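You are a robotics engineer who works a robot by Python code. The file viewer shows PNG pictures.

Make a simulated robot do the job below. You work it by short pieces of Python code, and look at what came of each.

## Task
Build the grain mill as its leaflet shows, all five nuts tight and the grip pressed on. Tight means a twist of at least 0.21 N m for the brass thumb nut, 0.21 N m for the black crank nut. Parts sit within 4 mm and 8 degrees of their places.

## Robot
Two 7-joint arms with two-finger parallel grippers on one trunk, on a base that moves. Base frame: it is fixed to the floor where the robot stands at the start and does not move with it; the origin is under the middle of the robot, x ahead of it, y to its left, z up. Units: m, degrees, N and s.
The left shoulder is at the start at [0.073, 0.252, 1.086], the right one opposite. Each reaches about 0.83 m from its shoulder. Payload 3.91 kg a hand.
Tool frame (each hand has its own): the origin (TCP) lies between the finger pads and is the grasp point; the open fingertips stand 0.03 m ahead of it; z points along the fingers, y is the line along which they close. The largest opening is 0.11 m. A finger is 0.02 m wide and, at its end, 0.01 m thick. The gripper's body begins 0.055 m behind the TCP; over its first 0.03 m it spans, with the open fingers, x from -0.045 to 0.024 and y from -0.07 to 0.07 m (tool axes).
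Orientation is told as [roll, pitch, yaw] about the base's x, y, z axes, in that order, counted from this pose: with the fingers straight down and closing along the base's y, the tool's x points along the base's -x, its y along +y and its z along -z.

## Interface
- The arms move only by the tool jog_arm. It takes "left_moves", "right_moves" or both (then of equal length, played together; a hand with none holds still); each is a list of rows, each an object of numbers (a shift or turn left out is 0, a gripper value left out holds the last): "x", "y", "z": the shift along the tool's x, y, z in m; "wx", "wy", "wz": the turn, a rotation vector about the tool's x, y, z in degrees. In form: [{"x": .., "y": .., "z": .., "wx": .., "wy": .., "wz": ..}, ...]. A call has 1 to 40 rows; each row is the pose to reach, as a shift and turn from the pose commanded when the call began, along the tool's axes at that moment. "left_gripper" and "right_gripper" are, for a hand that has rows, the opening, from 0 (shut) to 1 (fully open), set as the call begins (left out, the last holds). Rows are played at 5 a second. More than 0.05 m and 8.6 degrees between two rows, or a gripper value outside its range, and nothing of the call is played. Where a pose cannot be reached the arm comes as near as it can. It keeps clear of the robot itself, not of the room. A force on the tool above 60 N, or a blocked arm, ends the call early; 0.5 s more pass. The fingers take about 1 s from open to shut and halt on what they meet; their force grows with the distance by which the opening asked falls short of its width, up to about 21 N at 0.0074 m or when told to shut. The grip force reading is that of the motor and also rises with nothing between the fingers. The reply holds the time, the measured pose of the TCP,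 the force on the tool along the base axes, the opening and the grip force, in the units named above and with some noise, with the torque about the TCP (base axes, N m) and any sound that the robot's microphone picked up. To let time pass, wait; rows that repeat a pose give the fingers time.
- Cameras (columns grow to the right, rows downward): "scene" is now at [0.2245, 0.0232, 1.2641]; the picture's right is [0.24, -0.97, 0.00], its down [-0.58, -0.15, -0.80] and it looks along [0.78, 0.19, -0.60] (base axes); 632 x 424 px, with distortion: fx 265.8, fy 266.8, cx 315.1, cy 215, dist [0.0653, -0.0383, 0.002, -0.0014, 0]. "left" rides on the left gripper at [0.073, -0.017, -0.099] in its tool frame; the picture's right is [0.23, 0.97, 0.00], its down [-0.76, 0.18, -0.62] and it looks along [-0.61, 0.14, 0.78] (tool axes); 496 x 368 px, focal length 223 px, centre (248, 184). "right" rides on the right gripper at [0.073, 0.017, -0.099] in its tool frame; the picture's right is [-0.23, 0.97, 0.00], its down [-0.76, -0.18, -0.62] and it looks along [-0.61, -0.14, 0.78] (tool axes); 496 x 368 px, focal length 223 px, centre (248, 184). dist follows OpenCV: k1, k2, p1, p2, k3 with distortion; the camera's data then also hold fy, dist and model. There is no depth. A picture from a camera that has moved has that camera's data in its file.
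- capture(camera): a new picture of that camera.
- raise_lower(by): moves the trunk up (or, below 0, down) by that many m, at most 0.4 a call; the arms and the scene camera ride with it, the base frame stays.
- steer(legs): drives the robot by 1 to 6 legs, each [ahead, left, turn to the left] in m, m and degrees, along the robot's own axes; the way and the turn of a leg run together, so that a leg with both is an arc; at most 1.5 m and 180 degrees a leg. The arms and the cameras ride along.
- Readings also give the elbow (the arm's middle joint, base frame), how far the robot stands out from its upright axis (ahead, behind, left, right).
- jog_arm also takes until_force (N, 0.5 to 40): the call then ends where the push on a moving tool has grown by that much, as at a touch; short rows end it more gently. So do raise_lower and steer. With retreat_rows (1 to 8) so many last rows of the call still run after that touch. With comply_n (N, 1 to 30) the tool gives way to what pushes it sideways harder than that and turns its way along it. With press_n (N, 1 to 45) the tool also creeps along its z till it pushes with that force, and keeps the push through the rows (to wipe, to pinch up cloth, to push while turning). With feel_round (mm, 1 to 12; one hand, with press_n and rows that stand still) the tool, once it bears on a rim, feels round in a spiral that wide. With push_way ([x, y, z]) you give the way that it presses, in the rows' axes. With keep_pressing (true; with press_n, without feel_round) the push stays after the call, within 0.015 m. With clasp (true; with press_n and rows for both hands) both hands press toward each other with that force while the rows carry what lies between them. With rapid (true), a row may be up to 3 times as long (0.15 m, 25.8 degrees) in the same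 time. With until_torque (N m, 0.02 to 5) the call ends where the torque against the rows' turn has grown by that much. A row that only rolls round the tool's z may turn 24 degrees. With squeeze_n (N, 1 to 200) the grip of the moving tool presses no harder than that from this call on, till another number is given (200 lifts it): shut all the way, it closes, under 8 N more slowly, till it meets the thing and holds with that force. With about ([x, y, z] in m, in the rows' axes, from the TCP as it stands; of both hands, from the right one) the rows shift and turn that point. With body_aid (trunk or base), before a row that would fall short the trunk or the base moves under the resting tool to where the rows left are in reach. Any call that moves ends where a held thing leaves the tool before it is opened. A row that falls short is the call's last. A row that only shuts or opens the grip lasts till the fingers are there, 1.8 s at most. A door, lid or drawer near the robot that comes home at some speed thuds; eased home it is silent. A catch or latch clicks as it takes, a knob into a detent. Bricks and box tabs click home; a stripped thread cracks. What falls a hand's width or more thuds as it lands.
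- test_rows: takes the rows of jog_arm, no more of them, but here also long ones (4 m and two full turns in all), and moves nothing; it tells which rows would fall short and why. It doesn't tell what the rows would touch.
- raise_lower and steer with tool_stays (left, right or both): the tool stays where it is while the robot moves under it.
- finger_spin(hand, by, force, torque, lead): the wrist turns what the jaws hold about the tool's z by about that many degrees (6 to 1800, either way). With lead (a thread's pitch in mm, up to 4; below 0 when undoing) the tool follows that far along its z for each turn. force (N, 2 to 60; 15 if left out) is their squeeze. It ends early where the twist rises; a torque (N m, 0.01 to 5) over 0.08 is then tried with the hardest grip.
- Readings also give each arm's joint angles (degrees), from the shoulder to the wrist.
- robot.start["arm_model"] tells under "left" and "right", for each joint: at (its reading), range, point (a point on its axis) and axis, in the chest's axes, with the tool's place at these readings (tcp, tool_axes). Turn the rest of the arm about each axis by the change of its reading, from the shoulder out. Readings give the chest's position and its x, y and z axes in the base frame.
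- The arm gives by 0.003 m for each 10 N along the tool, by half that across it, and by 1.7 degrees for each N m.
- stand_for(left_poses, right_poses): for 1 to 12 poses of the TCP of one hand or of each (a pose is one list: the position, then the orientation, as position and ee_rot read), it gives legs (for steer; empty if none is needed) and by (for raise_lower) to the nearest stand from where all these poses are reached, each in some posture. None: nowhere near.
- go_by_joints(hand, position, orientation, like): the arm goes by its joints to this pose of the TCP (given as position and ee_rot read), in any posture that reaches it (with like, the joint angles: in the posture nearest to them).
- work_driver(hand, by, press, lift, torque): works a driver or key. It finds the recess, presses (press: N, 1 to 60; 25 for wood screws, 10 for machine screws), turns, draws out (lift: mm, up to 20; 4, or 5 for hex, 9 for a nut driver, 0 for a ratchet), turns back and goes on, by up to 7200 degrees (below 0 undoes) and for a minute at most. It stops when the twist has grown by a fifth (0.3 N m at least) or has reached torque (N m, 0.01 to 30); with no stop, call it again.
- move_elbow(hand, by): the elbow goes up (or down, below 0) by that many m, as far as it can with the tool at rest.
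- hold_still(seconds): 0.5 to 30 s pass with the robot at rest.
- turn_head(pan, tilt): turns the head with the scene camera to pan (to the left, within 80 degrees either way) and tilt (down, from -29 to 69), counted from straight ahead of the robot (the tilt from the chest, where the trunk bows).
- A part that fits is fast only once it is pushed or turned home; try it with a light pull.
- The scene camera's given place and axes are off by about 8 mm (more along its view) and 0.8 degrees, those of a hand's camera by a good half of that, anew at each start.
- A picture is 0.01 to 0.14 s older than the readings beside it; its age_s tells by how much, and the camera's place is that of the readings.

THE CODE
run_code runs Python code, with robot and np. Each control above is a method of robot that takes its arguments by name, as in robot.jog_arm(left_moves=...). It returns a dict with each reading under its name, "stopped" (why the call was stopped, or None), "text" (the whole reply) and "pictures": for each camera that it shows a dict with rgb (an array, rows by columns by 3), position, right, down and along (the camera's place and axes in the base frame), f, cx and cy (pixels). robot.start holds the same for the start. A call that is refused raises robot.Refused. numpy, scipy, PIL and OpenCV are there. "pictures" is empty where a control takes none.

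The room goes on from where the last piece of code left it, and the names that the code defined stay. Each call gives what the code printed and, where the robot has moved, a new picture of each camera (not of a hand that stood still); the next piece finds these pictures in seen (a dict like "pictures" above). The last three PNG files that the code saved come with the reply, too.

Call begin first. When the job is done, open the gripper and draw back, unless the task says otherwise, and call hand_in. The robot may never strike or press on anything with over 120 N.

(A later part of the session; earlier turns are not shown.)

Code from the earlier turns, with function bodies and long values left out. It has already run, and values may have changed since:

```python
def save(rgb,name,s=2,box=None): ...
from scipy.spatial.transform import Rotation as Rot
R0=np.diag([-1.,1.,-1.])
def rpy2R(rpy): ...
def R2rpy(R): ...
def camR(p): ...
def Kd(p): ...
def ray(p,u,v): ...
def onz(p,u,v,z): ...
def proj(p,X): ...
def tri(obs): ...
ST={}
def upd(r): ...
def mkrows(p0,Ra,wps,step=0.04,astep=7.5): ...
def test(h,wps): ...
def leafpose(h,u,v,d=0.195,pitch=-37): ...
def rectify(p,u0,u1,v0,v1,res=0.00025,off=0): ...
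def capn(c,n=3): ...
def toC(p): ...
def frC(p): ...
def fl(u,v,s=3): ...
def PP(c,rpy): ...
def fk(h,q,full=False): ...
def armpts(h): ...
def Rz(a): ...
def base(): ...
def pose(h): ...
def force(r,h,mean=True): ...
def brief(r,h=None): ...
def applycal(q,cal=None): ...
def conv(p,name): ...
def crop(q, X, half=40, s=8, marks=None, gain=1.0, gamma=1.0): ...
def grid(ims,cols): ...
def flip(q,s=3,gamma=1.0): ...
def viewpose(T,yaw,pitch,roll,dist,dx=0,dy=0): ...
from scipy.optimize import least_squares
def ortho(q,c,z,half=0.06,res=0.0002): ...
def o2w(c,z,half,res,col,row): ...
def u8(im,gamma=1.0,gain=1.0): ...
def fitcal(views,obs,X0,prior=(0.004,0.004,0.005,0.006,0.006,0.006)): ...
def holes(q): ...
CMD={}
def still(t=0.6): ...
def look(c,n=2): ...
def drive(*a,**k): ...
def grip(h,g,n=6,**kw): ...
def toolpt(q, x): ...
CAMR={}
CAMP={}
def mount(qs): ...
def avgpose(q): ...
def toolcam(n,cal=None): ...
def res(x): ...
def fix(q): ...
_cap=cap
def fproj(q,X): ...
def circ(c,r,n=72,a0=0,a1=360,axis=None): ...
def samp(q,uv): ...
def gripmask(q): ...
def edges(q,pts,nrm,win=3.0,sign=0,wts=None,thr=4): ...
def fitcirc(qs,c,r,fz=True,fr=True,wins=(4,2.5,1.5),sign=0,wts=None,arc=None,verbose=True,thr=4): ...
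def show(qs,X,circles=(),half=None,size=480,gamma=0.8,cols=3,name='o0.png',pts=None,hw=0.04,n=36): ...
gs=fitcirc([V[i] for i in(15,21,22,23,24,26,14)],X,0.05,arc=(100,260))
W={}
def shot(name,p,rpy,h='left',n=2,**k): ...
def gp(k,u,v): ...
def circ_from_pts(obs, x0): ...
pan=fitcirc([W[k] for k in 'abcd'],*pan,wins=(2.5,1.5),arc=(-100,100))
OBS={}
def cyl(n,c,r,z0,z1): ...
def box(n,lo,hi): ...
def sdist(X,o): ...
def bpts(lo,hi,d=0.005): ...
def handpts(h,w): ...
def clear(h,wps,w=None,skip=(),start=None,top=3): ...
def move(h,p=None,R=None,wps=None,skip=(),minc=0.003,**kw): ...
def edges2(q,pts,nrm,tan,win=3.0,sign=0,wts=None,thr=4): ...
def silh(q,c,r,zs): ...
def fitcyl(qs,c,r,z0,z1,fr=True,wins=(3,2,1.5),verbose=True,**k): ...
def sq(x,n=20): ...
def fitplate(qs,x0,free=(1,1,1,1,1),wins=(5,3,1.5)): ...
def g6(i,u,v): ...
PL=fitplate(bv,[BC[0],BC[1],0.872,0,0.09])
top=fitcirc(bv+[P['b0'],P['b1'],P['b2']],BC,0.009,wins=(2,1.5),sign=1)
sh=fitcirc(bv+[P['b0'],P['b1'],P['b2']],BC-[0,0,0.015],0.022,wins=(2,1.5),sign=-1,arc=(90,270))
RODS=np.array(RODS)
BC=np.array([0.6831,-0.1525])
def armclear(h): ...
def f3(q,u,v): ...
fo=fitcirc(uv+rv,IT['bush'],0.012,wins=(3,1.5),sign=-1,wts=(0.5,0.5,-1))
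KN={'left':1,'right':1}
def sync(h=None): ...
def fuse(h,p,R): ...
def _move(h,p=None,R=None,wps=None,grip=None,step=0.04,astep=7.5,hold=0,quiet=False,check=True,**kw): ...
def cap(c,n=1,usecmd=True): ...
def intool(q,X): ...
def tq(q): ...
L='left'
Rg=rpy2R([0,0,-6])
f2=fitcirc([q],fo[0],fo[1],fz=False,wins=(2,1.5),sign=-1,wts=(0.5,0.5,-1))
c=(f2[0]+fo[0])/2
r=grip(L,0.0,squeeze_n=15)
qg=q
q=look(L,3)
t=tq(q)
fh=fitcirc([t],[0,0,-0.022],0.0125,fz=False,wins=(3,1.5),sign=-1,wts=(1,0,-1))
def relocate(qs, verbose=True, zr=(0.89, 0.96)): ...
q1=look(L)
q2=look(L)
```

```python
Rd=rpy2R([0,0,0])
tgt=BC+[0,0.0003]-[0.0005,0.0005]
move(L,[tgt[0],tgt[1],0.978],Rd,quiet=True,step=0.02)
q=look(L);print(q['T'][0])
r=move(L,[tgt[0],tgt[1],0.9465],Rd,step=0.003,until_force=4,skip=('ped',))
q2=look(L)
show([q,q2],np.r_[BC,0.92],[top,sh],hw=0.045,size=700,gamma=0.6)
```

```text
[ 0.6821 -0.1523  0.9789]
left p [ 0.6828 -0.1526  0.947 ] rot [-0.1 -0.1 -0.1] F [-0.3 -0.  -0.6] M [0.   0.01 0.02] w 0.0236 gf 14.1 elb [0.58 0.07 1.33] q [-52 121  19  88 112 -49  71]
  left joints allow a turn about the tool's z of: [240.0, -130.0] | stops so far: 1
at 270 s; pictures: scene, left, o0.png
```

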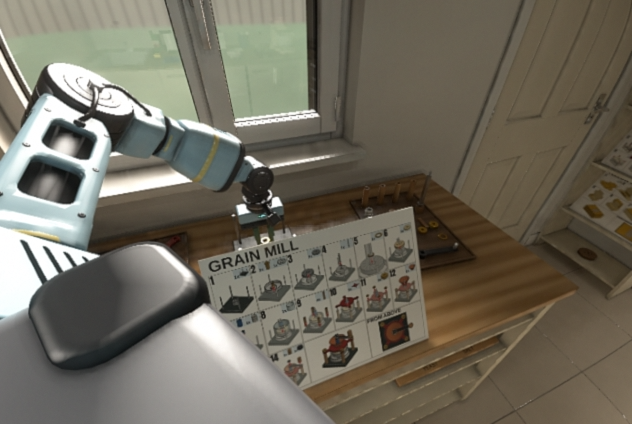

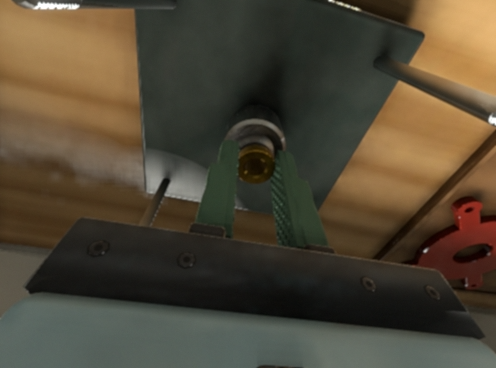

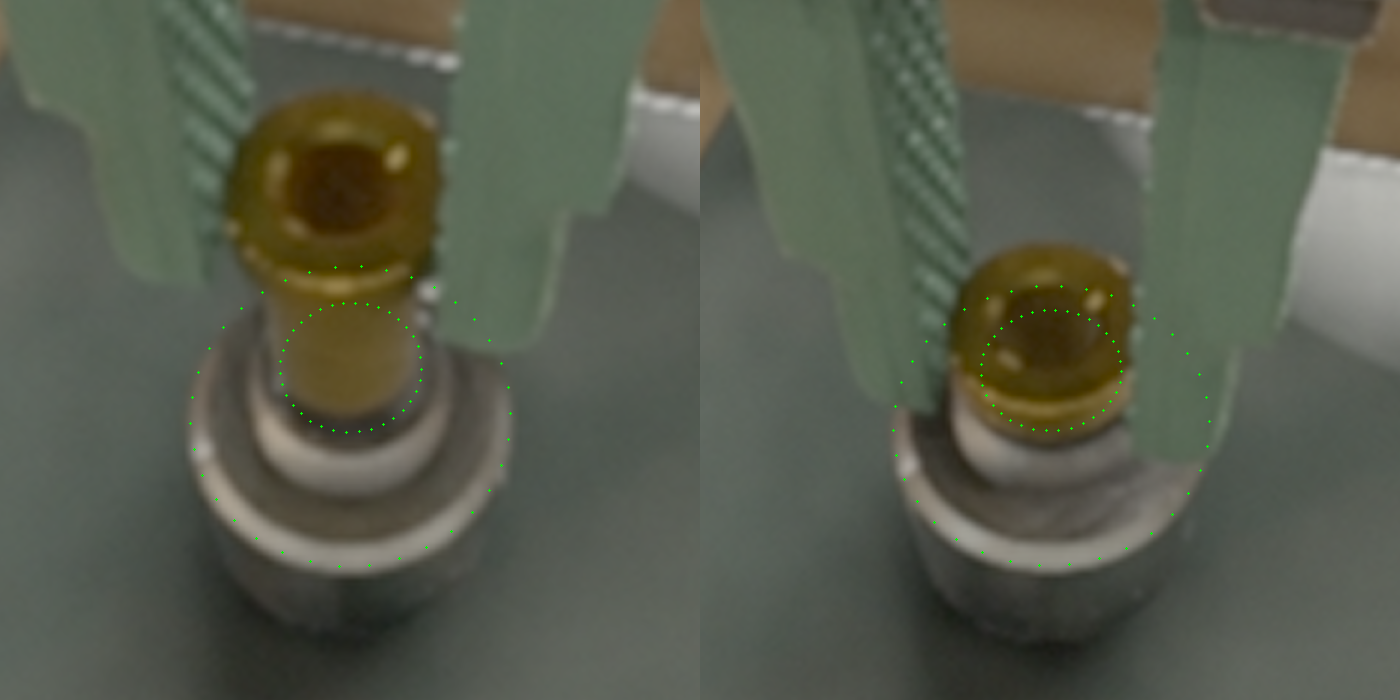

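```python
grip(L,0.35,n=4)
move(L,CMD[L][0]+[0,0,0.025],quiet=True,skip=('ped',))
grip(L,0.05,squeeze_n=200)
r=move(L,[BC[0],BC[1],0.944],step=0.002,until_force=6,skip=('ped',));r=still();brief(r,L)
print('tip z',pose(L)[0][2]-0.03)
move(L,[BC[0]-0.02,BC[1],0.985],quiet=True,skip=('ped',));grip(L,1.0)
q=look(L);fb=fitcirc([q],np.r_[BC,0.919],0.0129,fr=False,wins=(3,1.5),sign=-1,wts=(0.5,0.5,-1))
show([q],np.r_[BC,0.91],[fb,sh],hw=0.04,size=600,gamma=0.6)
```

```text
left p [ 0.683  -0.1533  0.953 ] rot [-0.1 -0.1 -0.1] F [-1.   1.2  5.4] M [0.05 0.12 0.  ] w 0.0052 gf 0.0 elb [0.57 0.07 1.33] q [-50 121  19  88 112 -50  71]
STOPPED: stopped in row 12 (left hand): the force on the tool changed by as much as was asked; the commanded pose now lies on the row's line, as far along as the tool got
  left joints allow a turn about the tool's z of: [240.0, -130.0] | stops so far: 1 | stopped in row 12 (left hand): the force on the tool changed by as much as was asked; the commanded pose now lies on the row's line, as far along as the tool got
left p [ 0.6827 -0.1525  0.954 ] rot [-0.1 -0.1 -0.1] F [ 0.2 -0.2  0.1] M [0.   0.01 0.  ] w 0.0052 gf 0.0 elb [0.58 0.07 1.33] q [-50 120  19  88 112 -50  71]
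  stops so far: 1
tip z 0.9239999999999999
circle [ 0.6794 -0.1533  0.9269] D 0.0258 n [58] med 0.36
at 281 s; pictures: scene, left, o0.png
```

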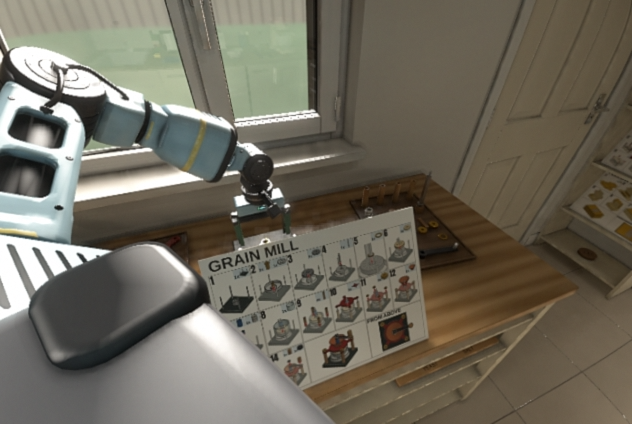

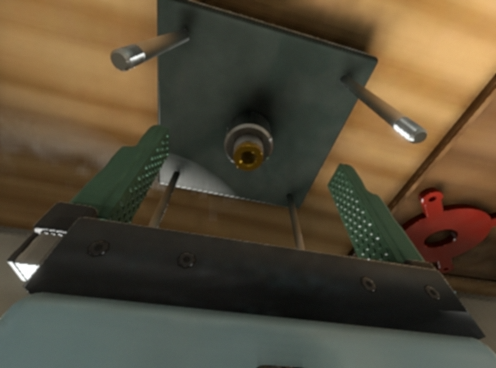

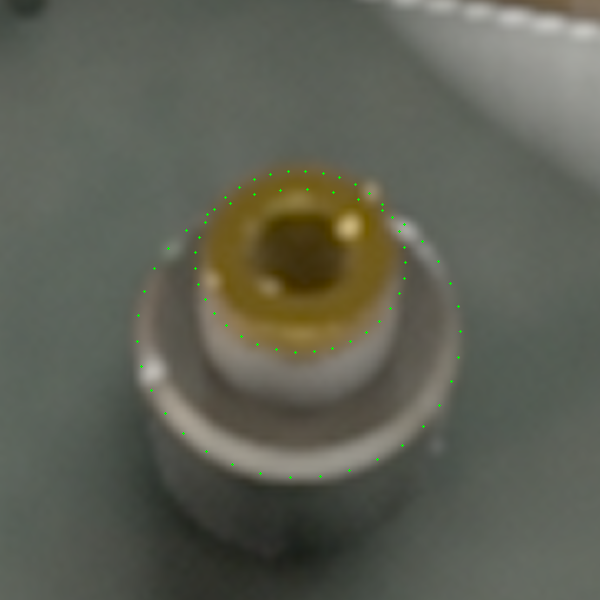

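```python
cyl('ped',BC,0.022,0.87,0.905);cyl('bushin',BC,0.013,0.9,0.924)
grip(L,0.6)
q=shot('v',[0.655,BC[1],0.965],[0,-28,0],n=4);print(armclear(L))
show([q],np.r_[BC,0.912],[(np.r_[BC,z],0.0125) for z in(0.904,0.923)],hw=0.03,size=900,gamma=0.6,n=24)
```

```text
[0.158, 0.196, 0.021]
at 285 s; pictures: scene, left, o0.png
```

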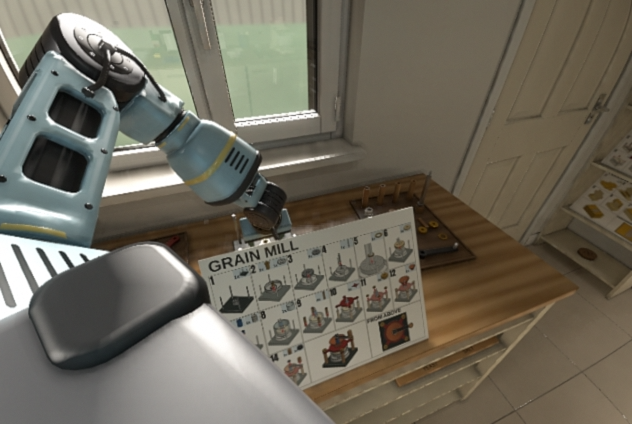

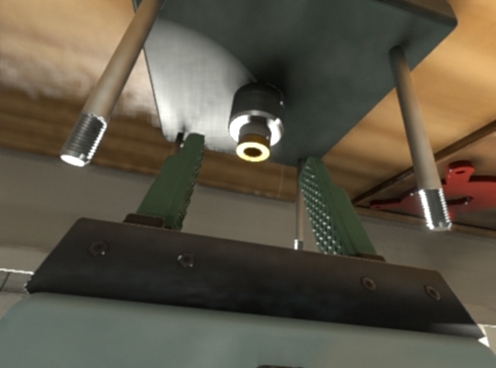

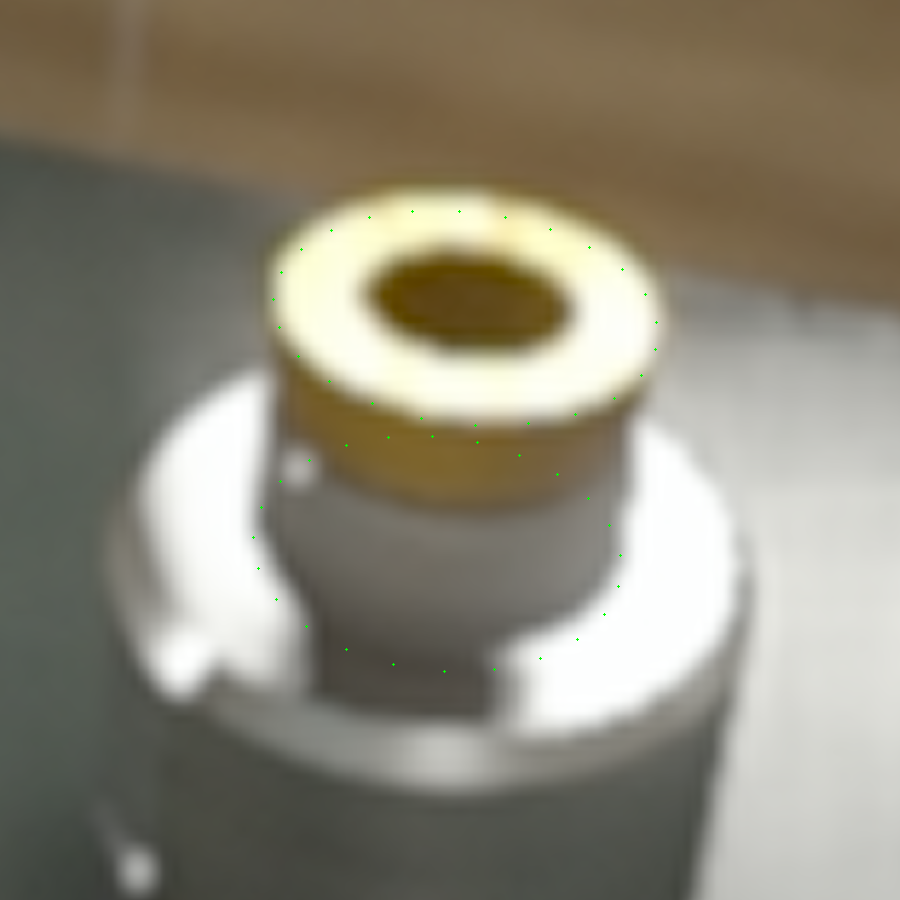

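```python
move(L,wps=[([0.675,BC[1],0.99],rpy2R([0,-8,0])),([0.68,BC[1],1.06],Rd),([0.66,0.0,1.08],Rd),([0.54,0.33,1.03],Rd)],quiet=True)
pc=pan[0]
shot('p0',[pc[0]-0.03,pc[1],0.95],[0,-15,0],n=3)
shot('p1',[pc[0],pc[1],0.945],[0,0,0],n=3)
shot('p2',[pc[0],pc[1]+0.03,0.95],[0,-15,-90],n=3)
pv=[W['p%d'%i] for i in range(3)]
show(pv,np.r_[pc[:2],0.868],[(np.r_[pc[:2],0.872],0.026)],hw=0.05,size=700,gamma=0.6,cols=2,n=24)
brief(still(),L)
```

```text
left p [0.5082 0.382  0.9509] rot [ -0.4 -15.  -89.9] F [-0.1  0.2  0.1] M [ 0.01 -0.04  0.01] w 0.0661 gf 0.0 elb [0.31 0.38 1.36] q [  71  147 -124   99  133  -44 -110]
  stops so far: 1
at 297 s; pictures: scene, left, o0.png
```

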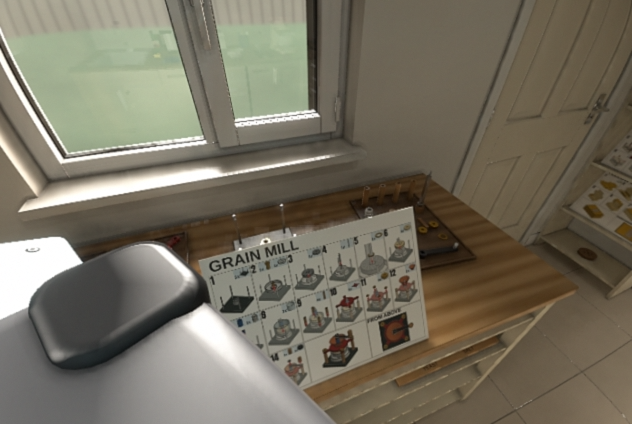

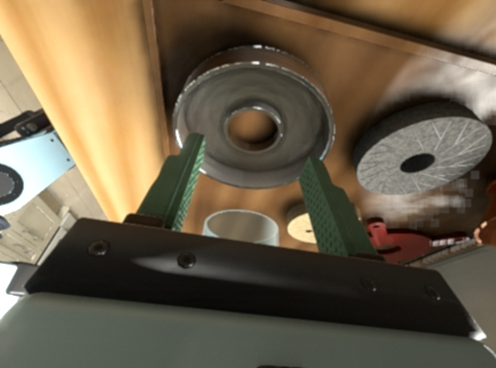

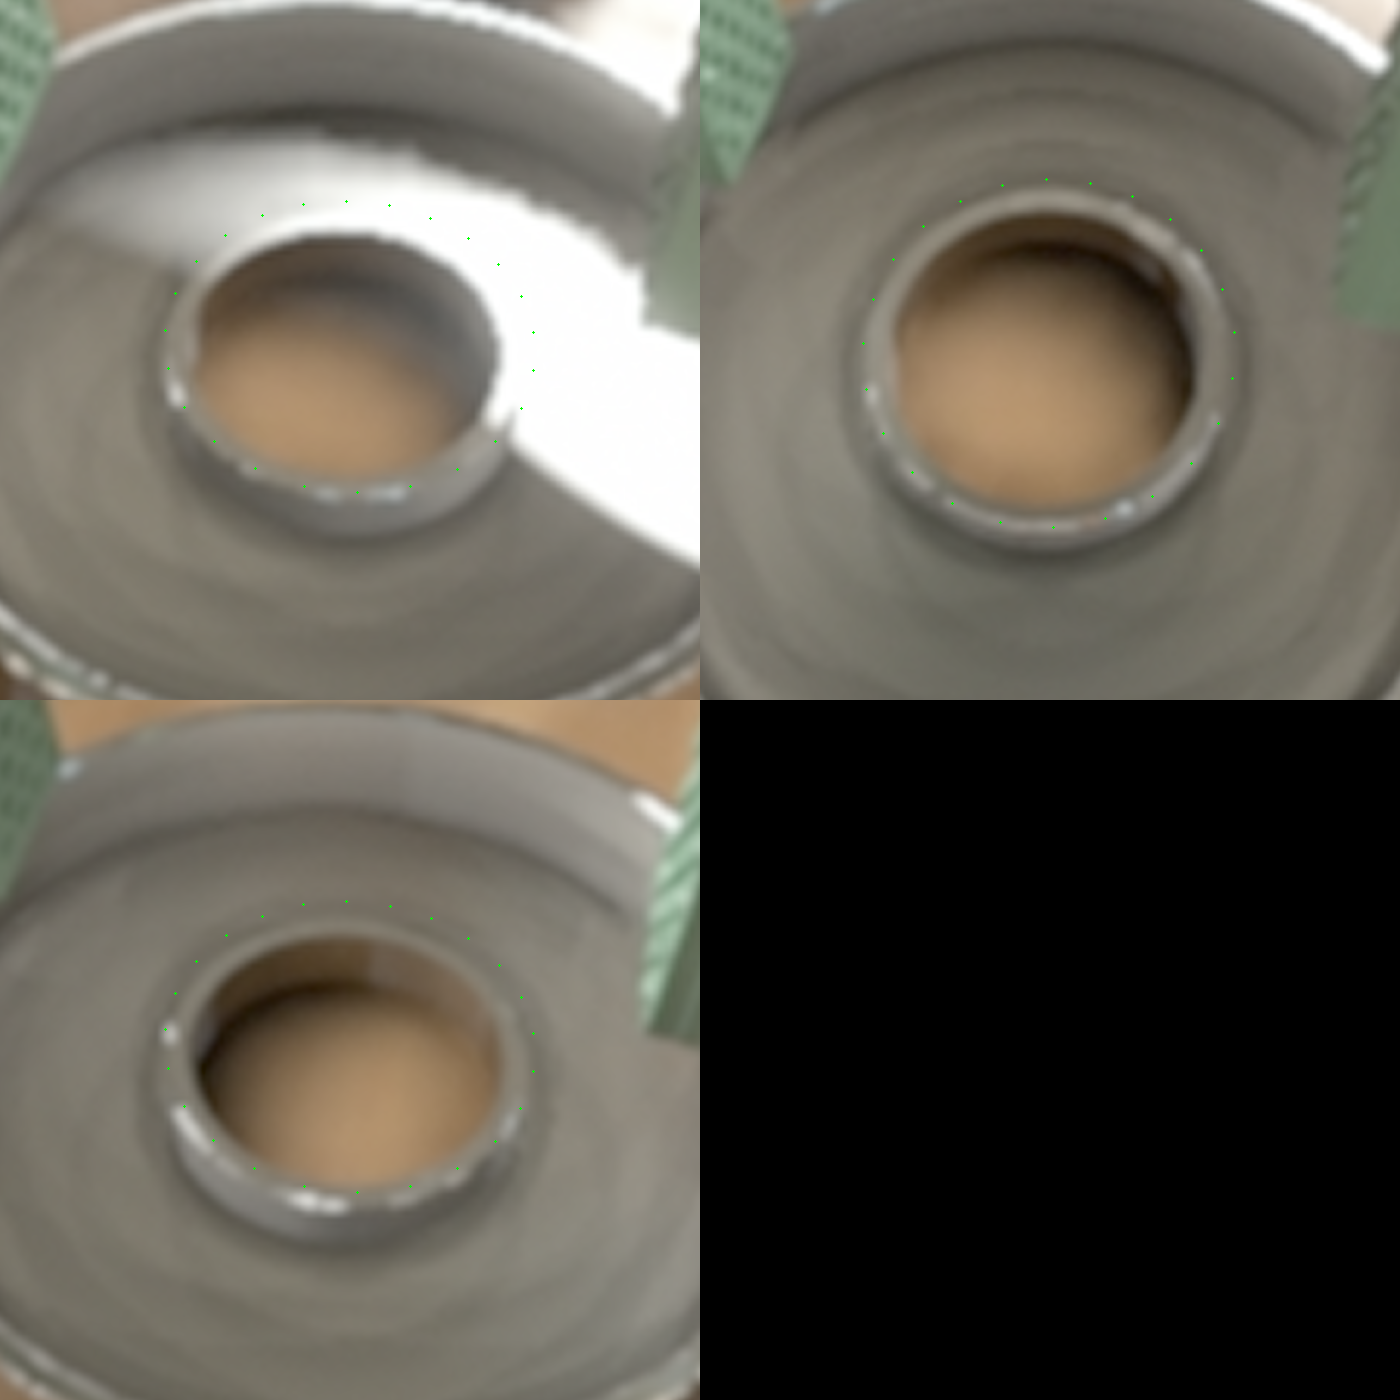

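```python
ph=fitcirc(pv,np.r_[pc[:2],0.870],0.0225,wins=(2.5,1.5),sign=-1,wts=(1,0,-1))
pr=fitcirc(pv+[W[k] for k in 'bcd'],pan[0],0.063,wins=(2,1.5),sign=1,wts=(1,0,-1),arc=(-80,80))
move(L,[pc[0],pc[1],0.96],Rd,quiet=True)
r=upd(robot.move_elbow(hand=L,by=-0.07));brief(r,L)
c=ph[0]
move(L,[c[0],c[1],0.905],Rd,skip=('pan',),quiet=True)
def down(h,z,f=4,step=0.002,**k):
    p,R=CMD[h];p=p.copy();n0=KN[h];xy=p[:2].copy()
    r=move(h,np.r_[xy,z],R,step=max(step,abs(p[2]-z)/38),until_force=f,skip='all',quiet=False,**k)
    if r['stopped']:
        # the command stays on the row's line: keep x, y and the orientation
        r2=still(0.5);zz=pose(h)[0][2]-force(r2,h)[2]*0.0003;CMD[h]=(np.r_[xy,zz],R);KN[h]=min(n0,4);print('contact at TCP z',round(zz,4),'F',force(r2,h).round(1))
    return r
r=down(L,0.885,3)
```

```text
circle [0.5096 0.3519 0.8687] D 0.0435 n [35, 27, 33] med 0.38
circle [0.5101 0.3516 0.8826] D 0.1317 n [16, 32, 27, 58, 60, 60] med 0.41
left p [0.5084 0.3523 0.9612] rot [ 0.3 -0.2  0. ] F [-0.4 -0.3  0.4] M [-0.   -0.01  0.01] w 0.0661 gf 0.1 elb [0.31 0.37 1.39] q [  65  147 -118  115  101  -38   16]
  stops so far: 1
left p [0.5085 0.3518 0.8902] rot [ 0.2 -0.3  0. ] F [-0.  -1.   0.6] M [-0.01  0.    0.01] w 0.0661 gf 0.1 elb [0.38 0.37 1.36] q [  64  134 -130  109  101  -24   19]
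STOPPED: stopped in row 10 (left hand): the force on the tool changed by as much as was asked; the commanded pose now lies on the row's line, as far along as the tool got
  left joints allow a turn about the tool's z of: [190.0, -200.0] | stops so far: 1 | stopped in row 10 (left hand): the force on the tool changed by as much as was asked; the commanded pose now lies on the row's line, as far along as the tool got
contact at TCP z 0.8901 F [0.4 0.2 0.2]
at 306 s; pictures: scene, left
```

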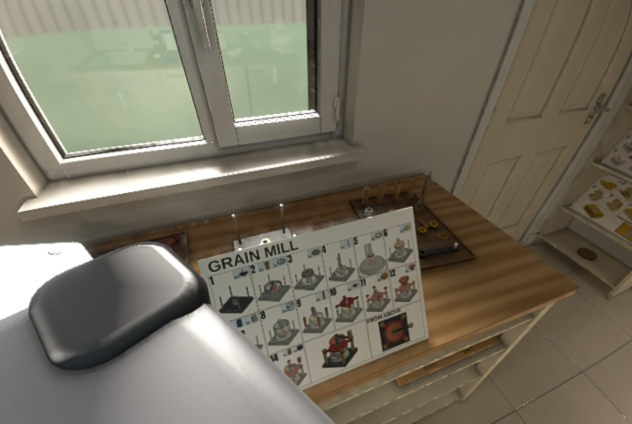

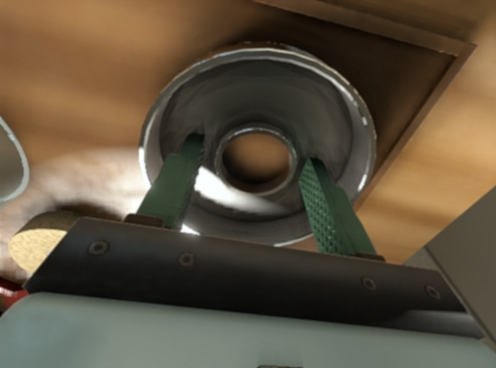

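```python
move(L,CMD[L][0]+[0,0,0.0008],skip='all',quiet=True)
r=grip(L,0.0);brief(r,L)
qg=look(L);zg=CMD[L][0][2]
del OBS['pan']
move(L,CMD[L][0]+[0,0,0.03],skip='all',step=0.01,quiet=True);r=still(1.0);brief(r,L)
q=look(L);t=tq(q);tg=tq(qg)
a=fitcirc([tg],[0,0,0.8687-zg],0.0218,fz=False,wins=(2.5,1.5),sign=-1,wts=(1,0,-1))
b=fitcirc([t],[0,0,0.8687-zg],0.0218,fz=False,wins=(2.5,1.5),sign=-1,wts=(1,0,-1))
show([tg,t],[0,0,-0.02],[a,(np.r_[a[0][:2],0.8826-zg],0.0655)],hw=0.08,size=700,gamma=0.6)
```

```text
left p [0.509  0.3526 0.8926] rot [ 0.2 -0.3  0. ] F [-0.1  0.1  0.1] M [ 0.01 -0.06 -0.02] w 0.0509 gf 21.2 elb [0.37 0.36 1.36] q [  64  134 -130  109  101  -24   19]
  left joints allow a turn about the tool's z of: [190.0, -200.0] | stops so far: 1
left p [0.5083 0.352  0.9227] rot [ 0.2 -0.3  0. ] F [ 0.2  0.  -1.4] M [-0.03 -0.01  0.  ] w 0.0509 gf 20.9 elb [0.36 0.36 1.38] q [  61  138 -125  112  104  -27   16]
  stops so far: 1
circle [-0.0003  0.     -0.0225] D 0.0449 n [24] med 0.15
circle [ 0.0001  0.0002 -0.0225] D 0.0451 n [31] med 0.26
at 311 s; pictures: scene, left, o0.png
```

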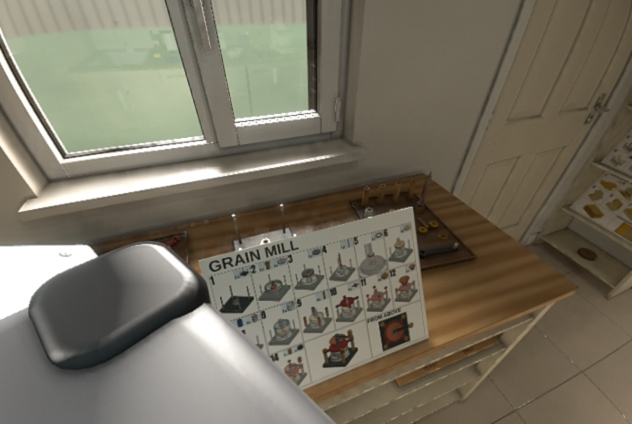

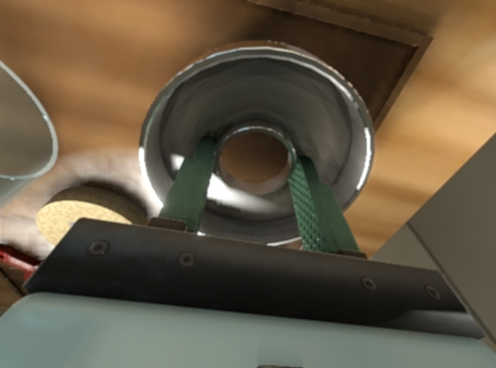

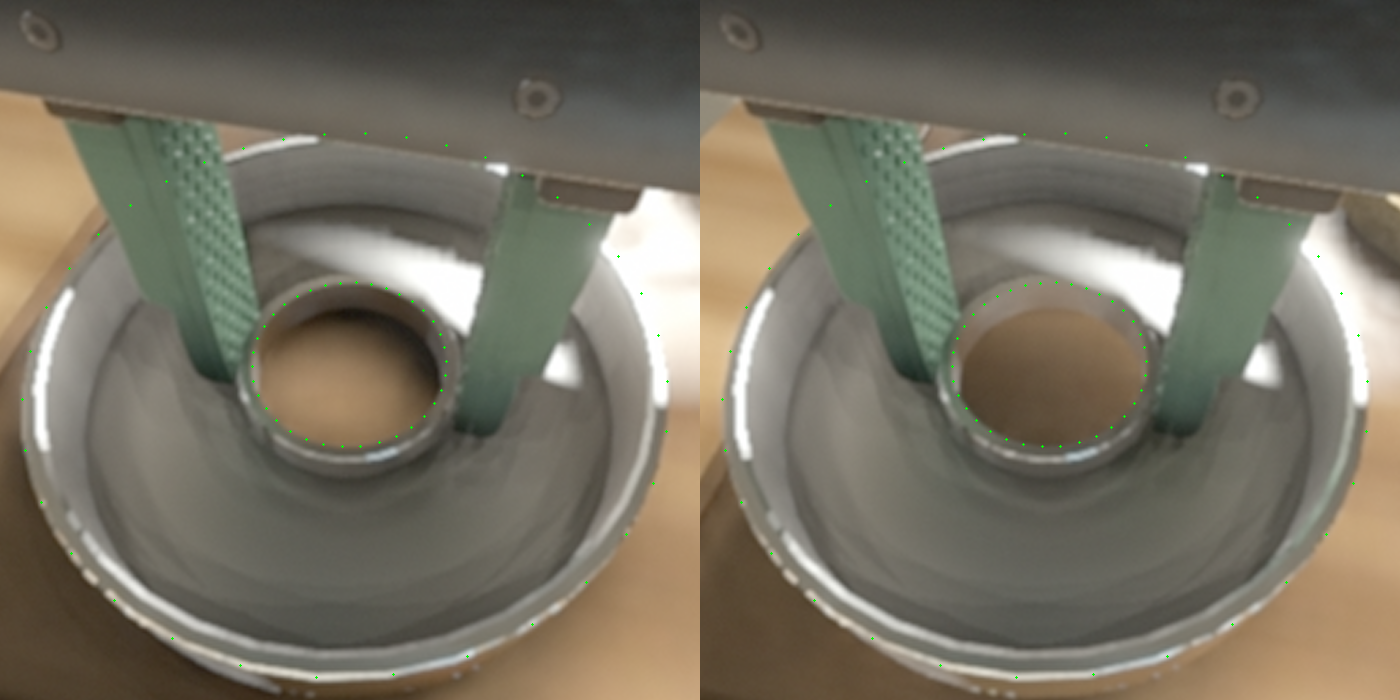

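```python
move(L,wps=[([0.51,0.352,1.05],Rd),([0.66,0.15,1.06],Rd),([BC[0],BC[1],1.06],Rd)],step=0.03);print(armclear(L))
q=look(L);d=relocate([q])
move(L,[BC[0],BC[1],0.965],Rd,step=0.02,quiet=True,skip=('ped','bushin'))
q2=look(L);d2=relocate([q2],zr=(0.9,0.96))
fb=fitcirc([q2],np.r_[BC,0.9235],0.0129,fr=False,fz=False,wins=(2,1.5),sign=-1,wts=(0.5,0.5,-1),arc=(-90,90))
show([q,q2],np.r_[BC,0.93],[(np.r_[BC,0.9235],0.0125),sh],hw=0.05,size=600,gamma=0.6)
```

```text
left p [ 0.6844 -0.1527  1.0605] rot [-0.3  0.1  0.1] F [ 0.5  0.5 -2.3] M [-0.03  0.02  0.  ] w 0.0509 gf 20.6 elb [0.54 0.06 1.42] q [-29 132  -1  92 131 -52  62]
  left joints allow a turn about the tool's z of: [240.0, -130.0] | stops so far: 1
[0.183, 0.239, 0.174]
base shift mm [-0.38  2.33] n [28, 20, 13, 4] med 0.13
base shift mm [-0.59 -0.05] n [40, 19, 20, 0] med 0.23
circle [ 0.681  -0.1528  0.9235] D 0.0258 n [60] med 0.41
at 320 s; pictures: scene, left, o0.png
```

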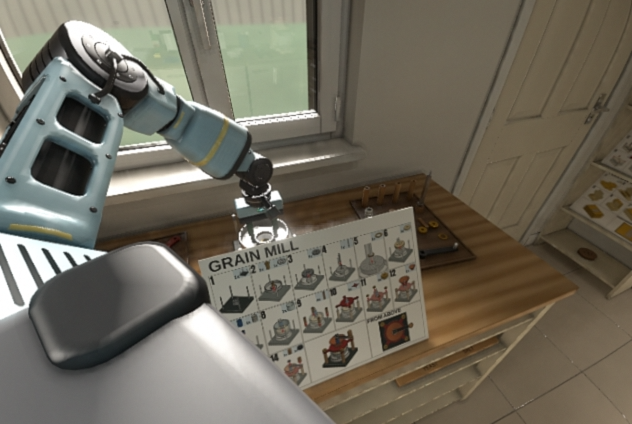

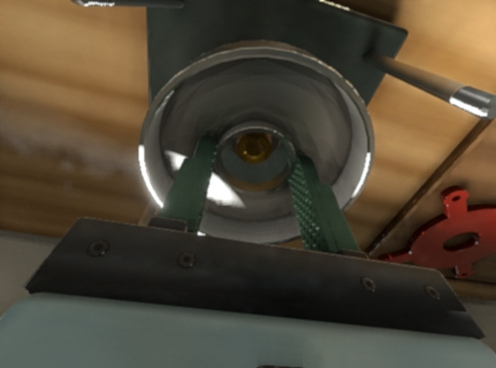

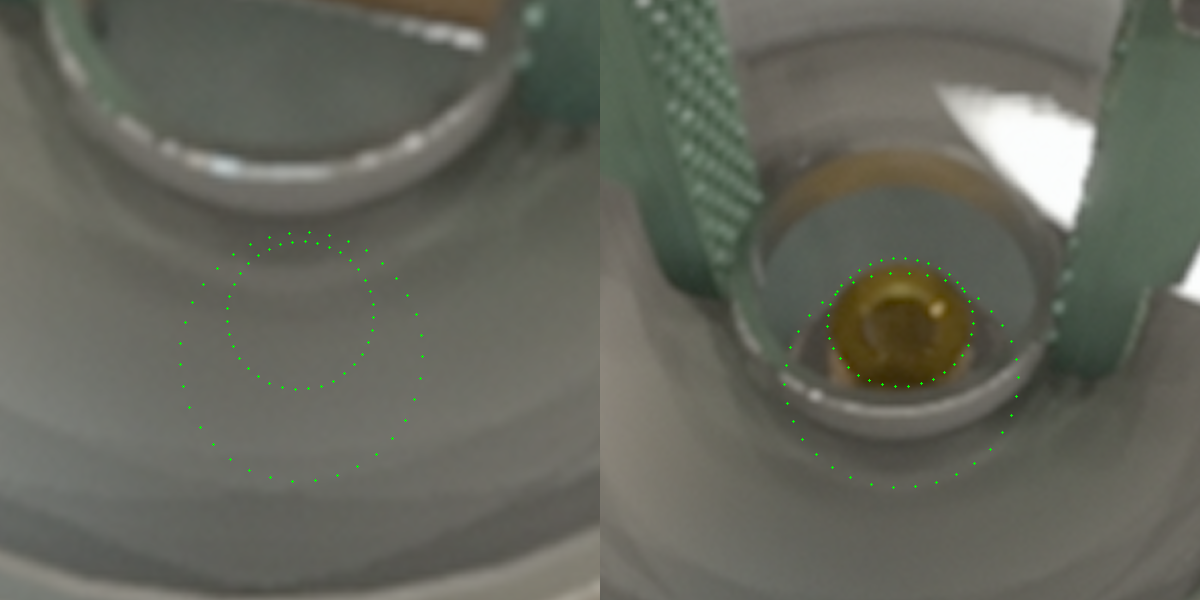

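```python
move(L,[BC[0]-0.0006,BC[1]-0.0002,0.948],Rd,step=0.01,quiet=True,skip=('ped','bushin'))
r=down(L,0.900,5)
q=look(L);show([q],np.r_[BC,0.90],[(np.r_[BC,0.9235],0.0125),(np.r_[BC,0.8996],0.0655)],hw=0.09,size=800,gamma=0.6)
```

```text
left p [ 0.6839 -0.1527  0.9086] rot [ 0.1 -0.1 -0. ] F [-0.8 -0.   0.3] M [-0.06  0.03  0.03] w 0.0509 gf 21.2 elb [0.57 0.01 1.34] q [-55 131   8  85 129 -37  62]
STOPPED: stopped in row 23 (left hand): the force on the tool changed by as much as was asked; the commanded pose now lies on the row's line, as far along as the tool got
  left joints allow a turn about the tool's z of: [240.0, -130.0] | stops so far: 1 | stopped in row 23 (left hand): the force on the tool changed by as much as was asked; the commanded pose now lies on the row's line, as far along as the tool got
contact at TCP z 0.9086 F [0.3 0.1 0.1]
at 327 s; pictures: scene, left, o0.png
```

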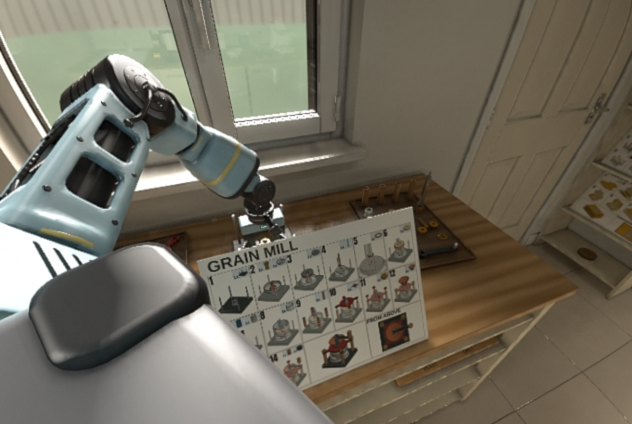

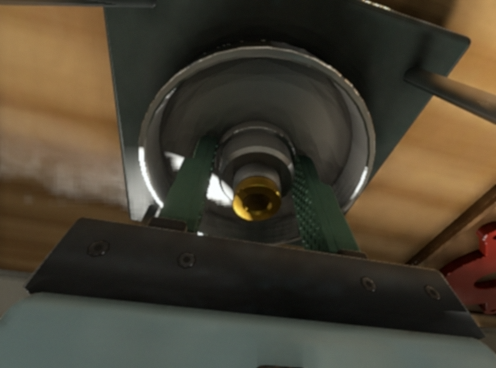

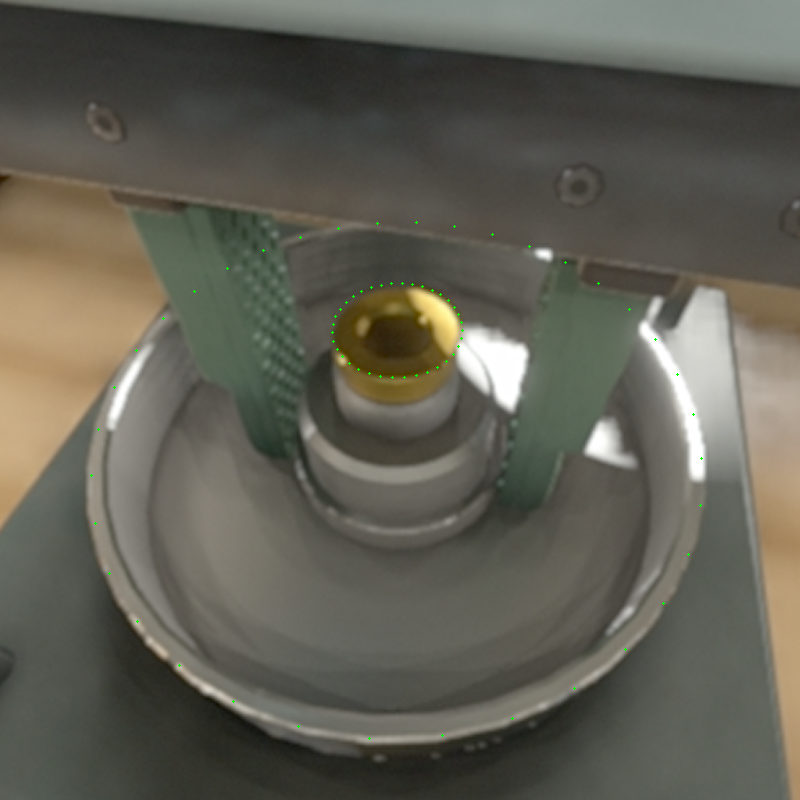

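```python
grip(L,0.6,n=4)
move(L,[BC[0],BC[1],1.05],Rd,skip='all',quiet=True)
cyl('pan',BC,0.066,0.87,0.901)
q=look(L)
pr2=fitcirc([q],np.r_[BC,0.8996],0.0658,fz=False,wins=(2,1.5))
move(L,wps=[([0.66,0.1,1.06],Rd),([0.655,0.3645,0.97],Rd)],grip=1.0)
q2=look(L)
g2=fitcirc([q2],gs[0],0.05,fz=False,arc=(100,260));g3=fitcirc([q2],gs[0],0.0128,fz=False,wins=(2,1.5))
save(np.hstack([u8(ortho(q,BC,0.9,0.12,0.0004),0.7),u8(ortho(q2,gs[0],0.862,0.12,0.0004),0.7)]),'o0.png',1)
```

```text
circle [ 0.6826 -0.1521  0.8996] D 0.1327 n [58] med 0.29
left p [0.6555 0.3641 0.9714] rot [-0.1  0.3 -0.2] F [ 0.7 -0.1 -0.2] M [ 0.03 -0.02  0.01] w 0.1098 gf 0.1 elb [0.44 0.33 1.37] q [  52  126 -108   86  135  -42   -5]
  left joints allow a turn about the tool's z of: [180.0, -190.0] | stops so far: 1
circle [0.6596 0.3653 0.8781] D 0.0997 n [60] med 0.1
circle [0.6593 0.3654 0.8781] D 0.0256 n [60] med 0.09
at 334 s; pictures: scene, left, o0.png
```

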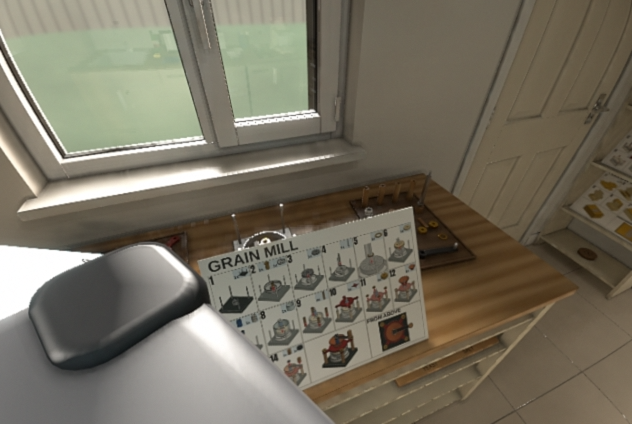

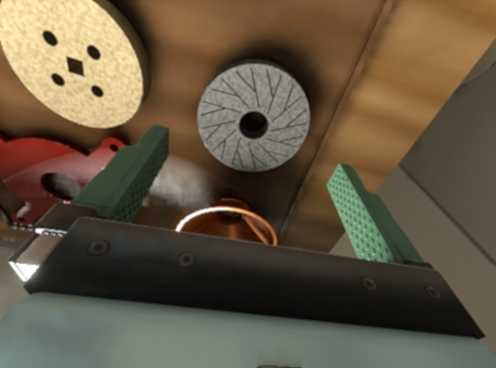

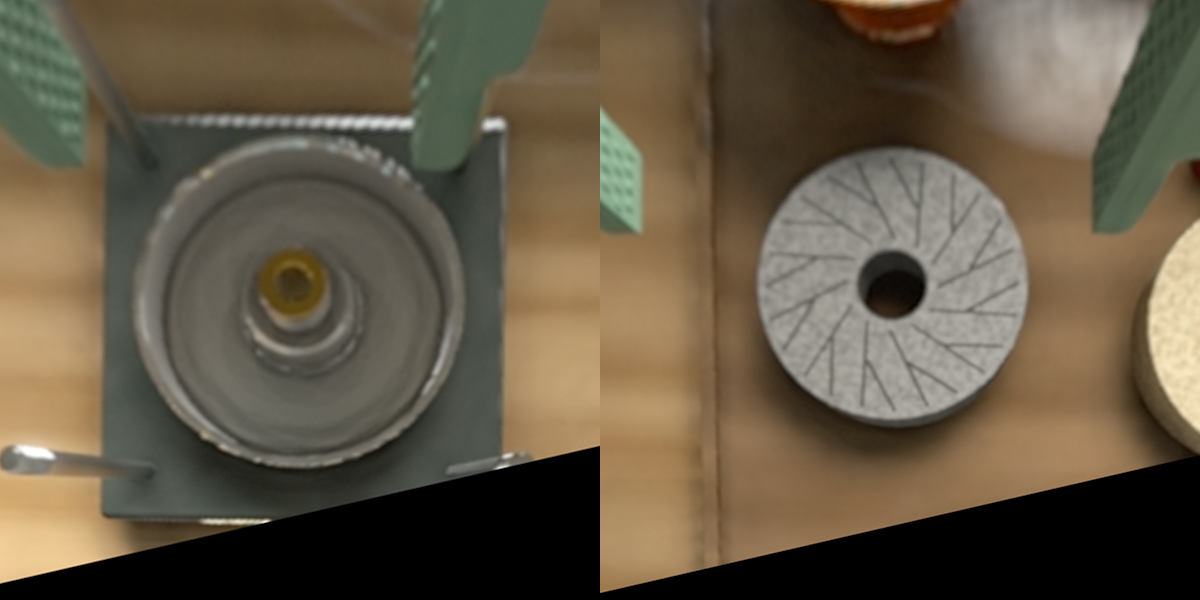

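```python
c=np.r_[(g2[0][:2]+g3[0][:2]+gs[0][:2])/3,0.878]
move(L,[c[0],c[1],0.92],Rd,quiet=True,step=0.02)
r=down(L,0.8925,3)
r=grip(L,0.0);brief(r,L)
qg=look(L);zg=CMD[L][0][2];del OBS['grey']
move(L,CMD[L][0]+[0,0,0.03],skip='all',step=0.01,quiet=True);r=still(1.0);brief(r,L)
q=look(L);t=tq(q);tg=tq(qg)
a=fitcirc([tg],[0,0,0.878-zg],0.0128,fz=False,wins=(2.5,1.5))
b=fitcirc([t],[0,0,0.878-zg],0.0128,fz=False,wins=(2.5,1.5));b2=fitcirc([t],[0,0,0.878-zg],0.05,fr=False,wins=(2.5,1.5))
show([tg,t],[0,0,-0.02],[a,(a[0],0.05)],hw=0.07,size=700,gamma=0.6)
```

```text
left p [0.6606 0.3634 0.8937] rot [0.1 0.  0.1] F [-0.3 -0.4 -0.5] M [-0.03 -0.04 -0.03] w 0.1098 gf 0.1 elb [0.47 0.32 1.32] q [  60  116 -122   78  137  -36   -7]
  left joints allow a turn about the tool's z of: [180.0, -190.0] | stops so far: 1
left p [0.6606 0.3635 0.8939] rot [0.1 0.  0.1] F [ 0.2 -0.1 -0.1] M [0. 0. 0.] w 0.0998 gf 21.2 elb [0.47 0.32 1.32] q [  60  116 -122   78  137  -36   -7]
  left joints allow a turn about the tool's z of: [180.0, -190.0] | stops so far: 1
left p [0.6609 0.3662 0.9221] rot [-0.   0.1  0.1] F [ 0.  -0.2 -3.5] M [ 0.    0.01 -0.02] w 0.0998 gf 20.8 elb [0.46 0.32 1.34] q [  57  120 -116   81  135  -39   -6]
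  stops so far: 1
circle [-0.0011 -0.0001 -0.0147] D 0.026 n [60] med 0.1
circle [-0.0011 -0.0001 -0.0147] D 0.0261 n [60] med 0.11
circle [ 0.0002  0.0002 -0.0163] D 0.1 n [51] med 0.17
at 343 s; pictures: scene, left, o0.png
```

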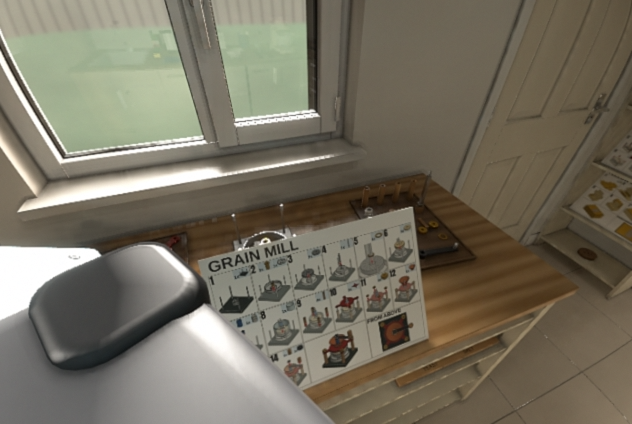

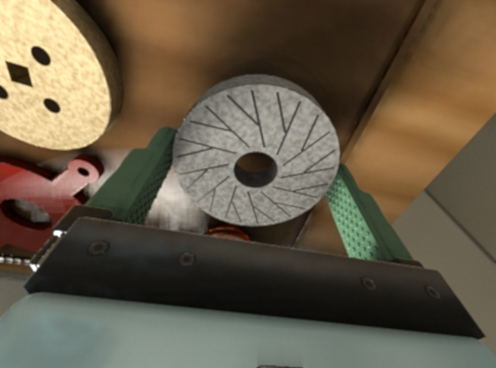

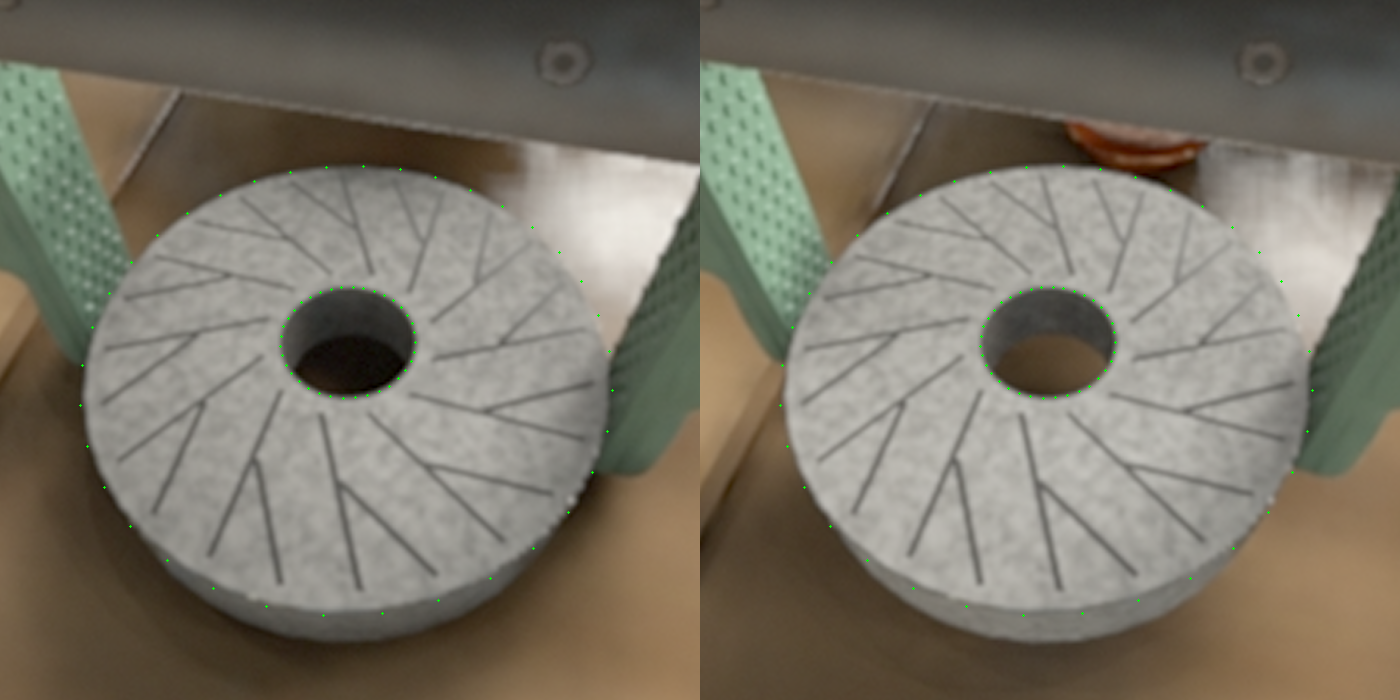

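```python
move(L,wps=[([0.66,0.3645,1.05],Rd),([0.67,0.1,1.06],Rd),([BC[0]-0.02,BC[1],1.06],Rd)],step=0.03,quiet=True)
move(L,[BC[0]-0.0003,BC[1],0.967],Rd,step=0.02,quiet=True,skip=('ped','bushin','pan'))
q2=look(L);d2=relocate([q2],zr=(0.9,0.96));print(q2['T'][0],CMD[L][0])
r=down(L,0.932,5)
q=look(L);show([q2,q],np.r_[BC,0.925],[(np.r_[BC,0.9235],0.0125),(np.r_[BC,0.8996],0.0655)],hw=0.08,size=700,gamma=0.6)
```

```text
base shift mm [0.06 0.69] n [40, 20, 29, 22] med 0.31
[ 0.6822 -0.153   0.9676] [ 0.6825 -0.1527  0.9672]
left p [ 0.6825 -0.1533  0.9411] rot [0.  0.  0.1] F [-0.  -0.6 -2.3] M [ 0.03  0.   -0.03] w 0.0998 gf 20.8 elb [0.57 0.03 1.35] q [-49 130   7  88 126 -41  64]
STOPPED: stopped in row 17 (left hand): the force on the tool changed by as much as was asked; the commanded pose now lies on the row's line, as far along as the tool got
  left joints allow a turn about the tool's z of: [240.0, -130.0] | stops so far: 1 | stopped in row 17 (left hand): the force on the tool changed by as much as was asked; the commanded pose now lies on the row's line, as far along as the tool got
contact at TCP z 0.9419 F [-0.4  0.3 -2.8]
at 357 s; pictures: scene, left, o0.png
```

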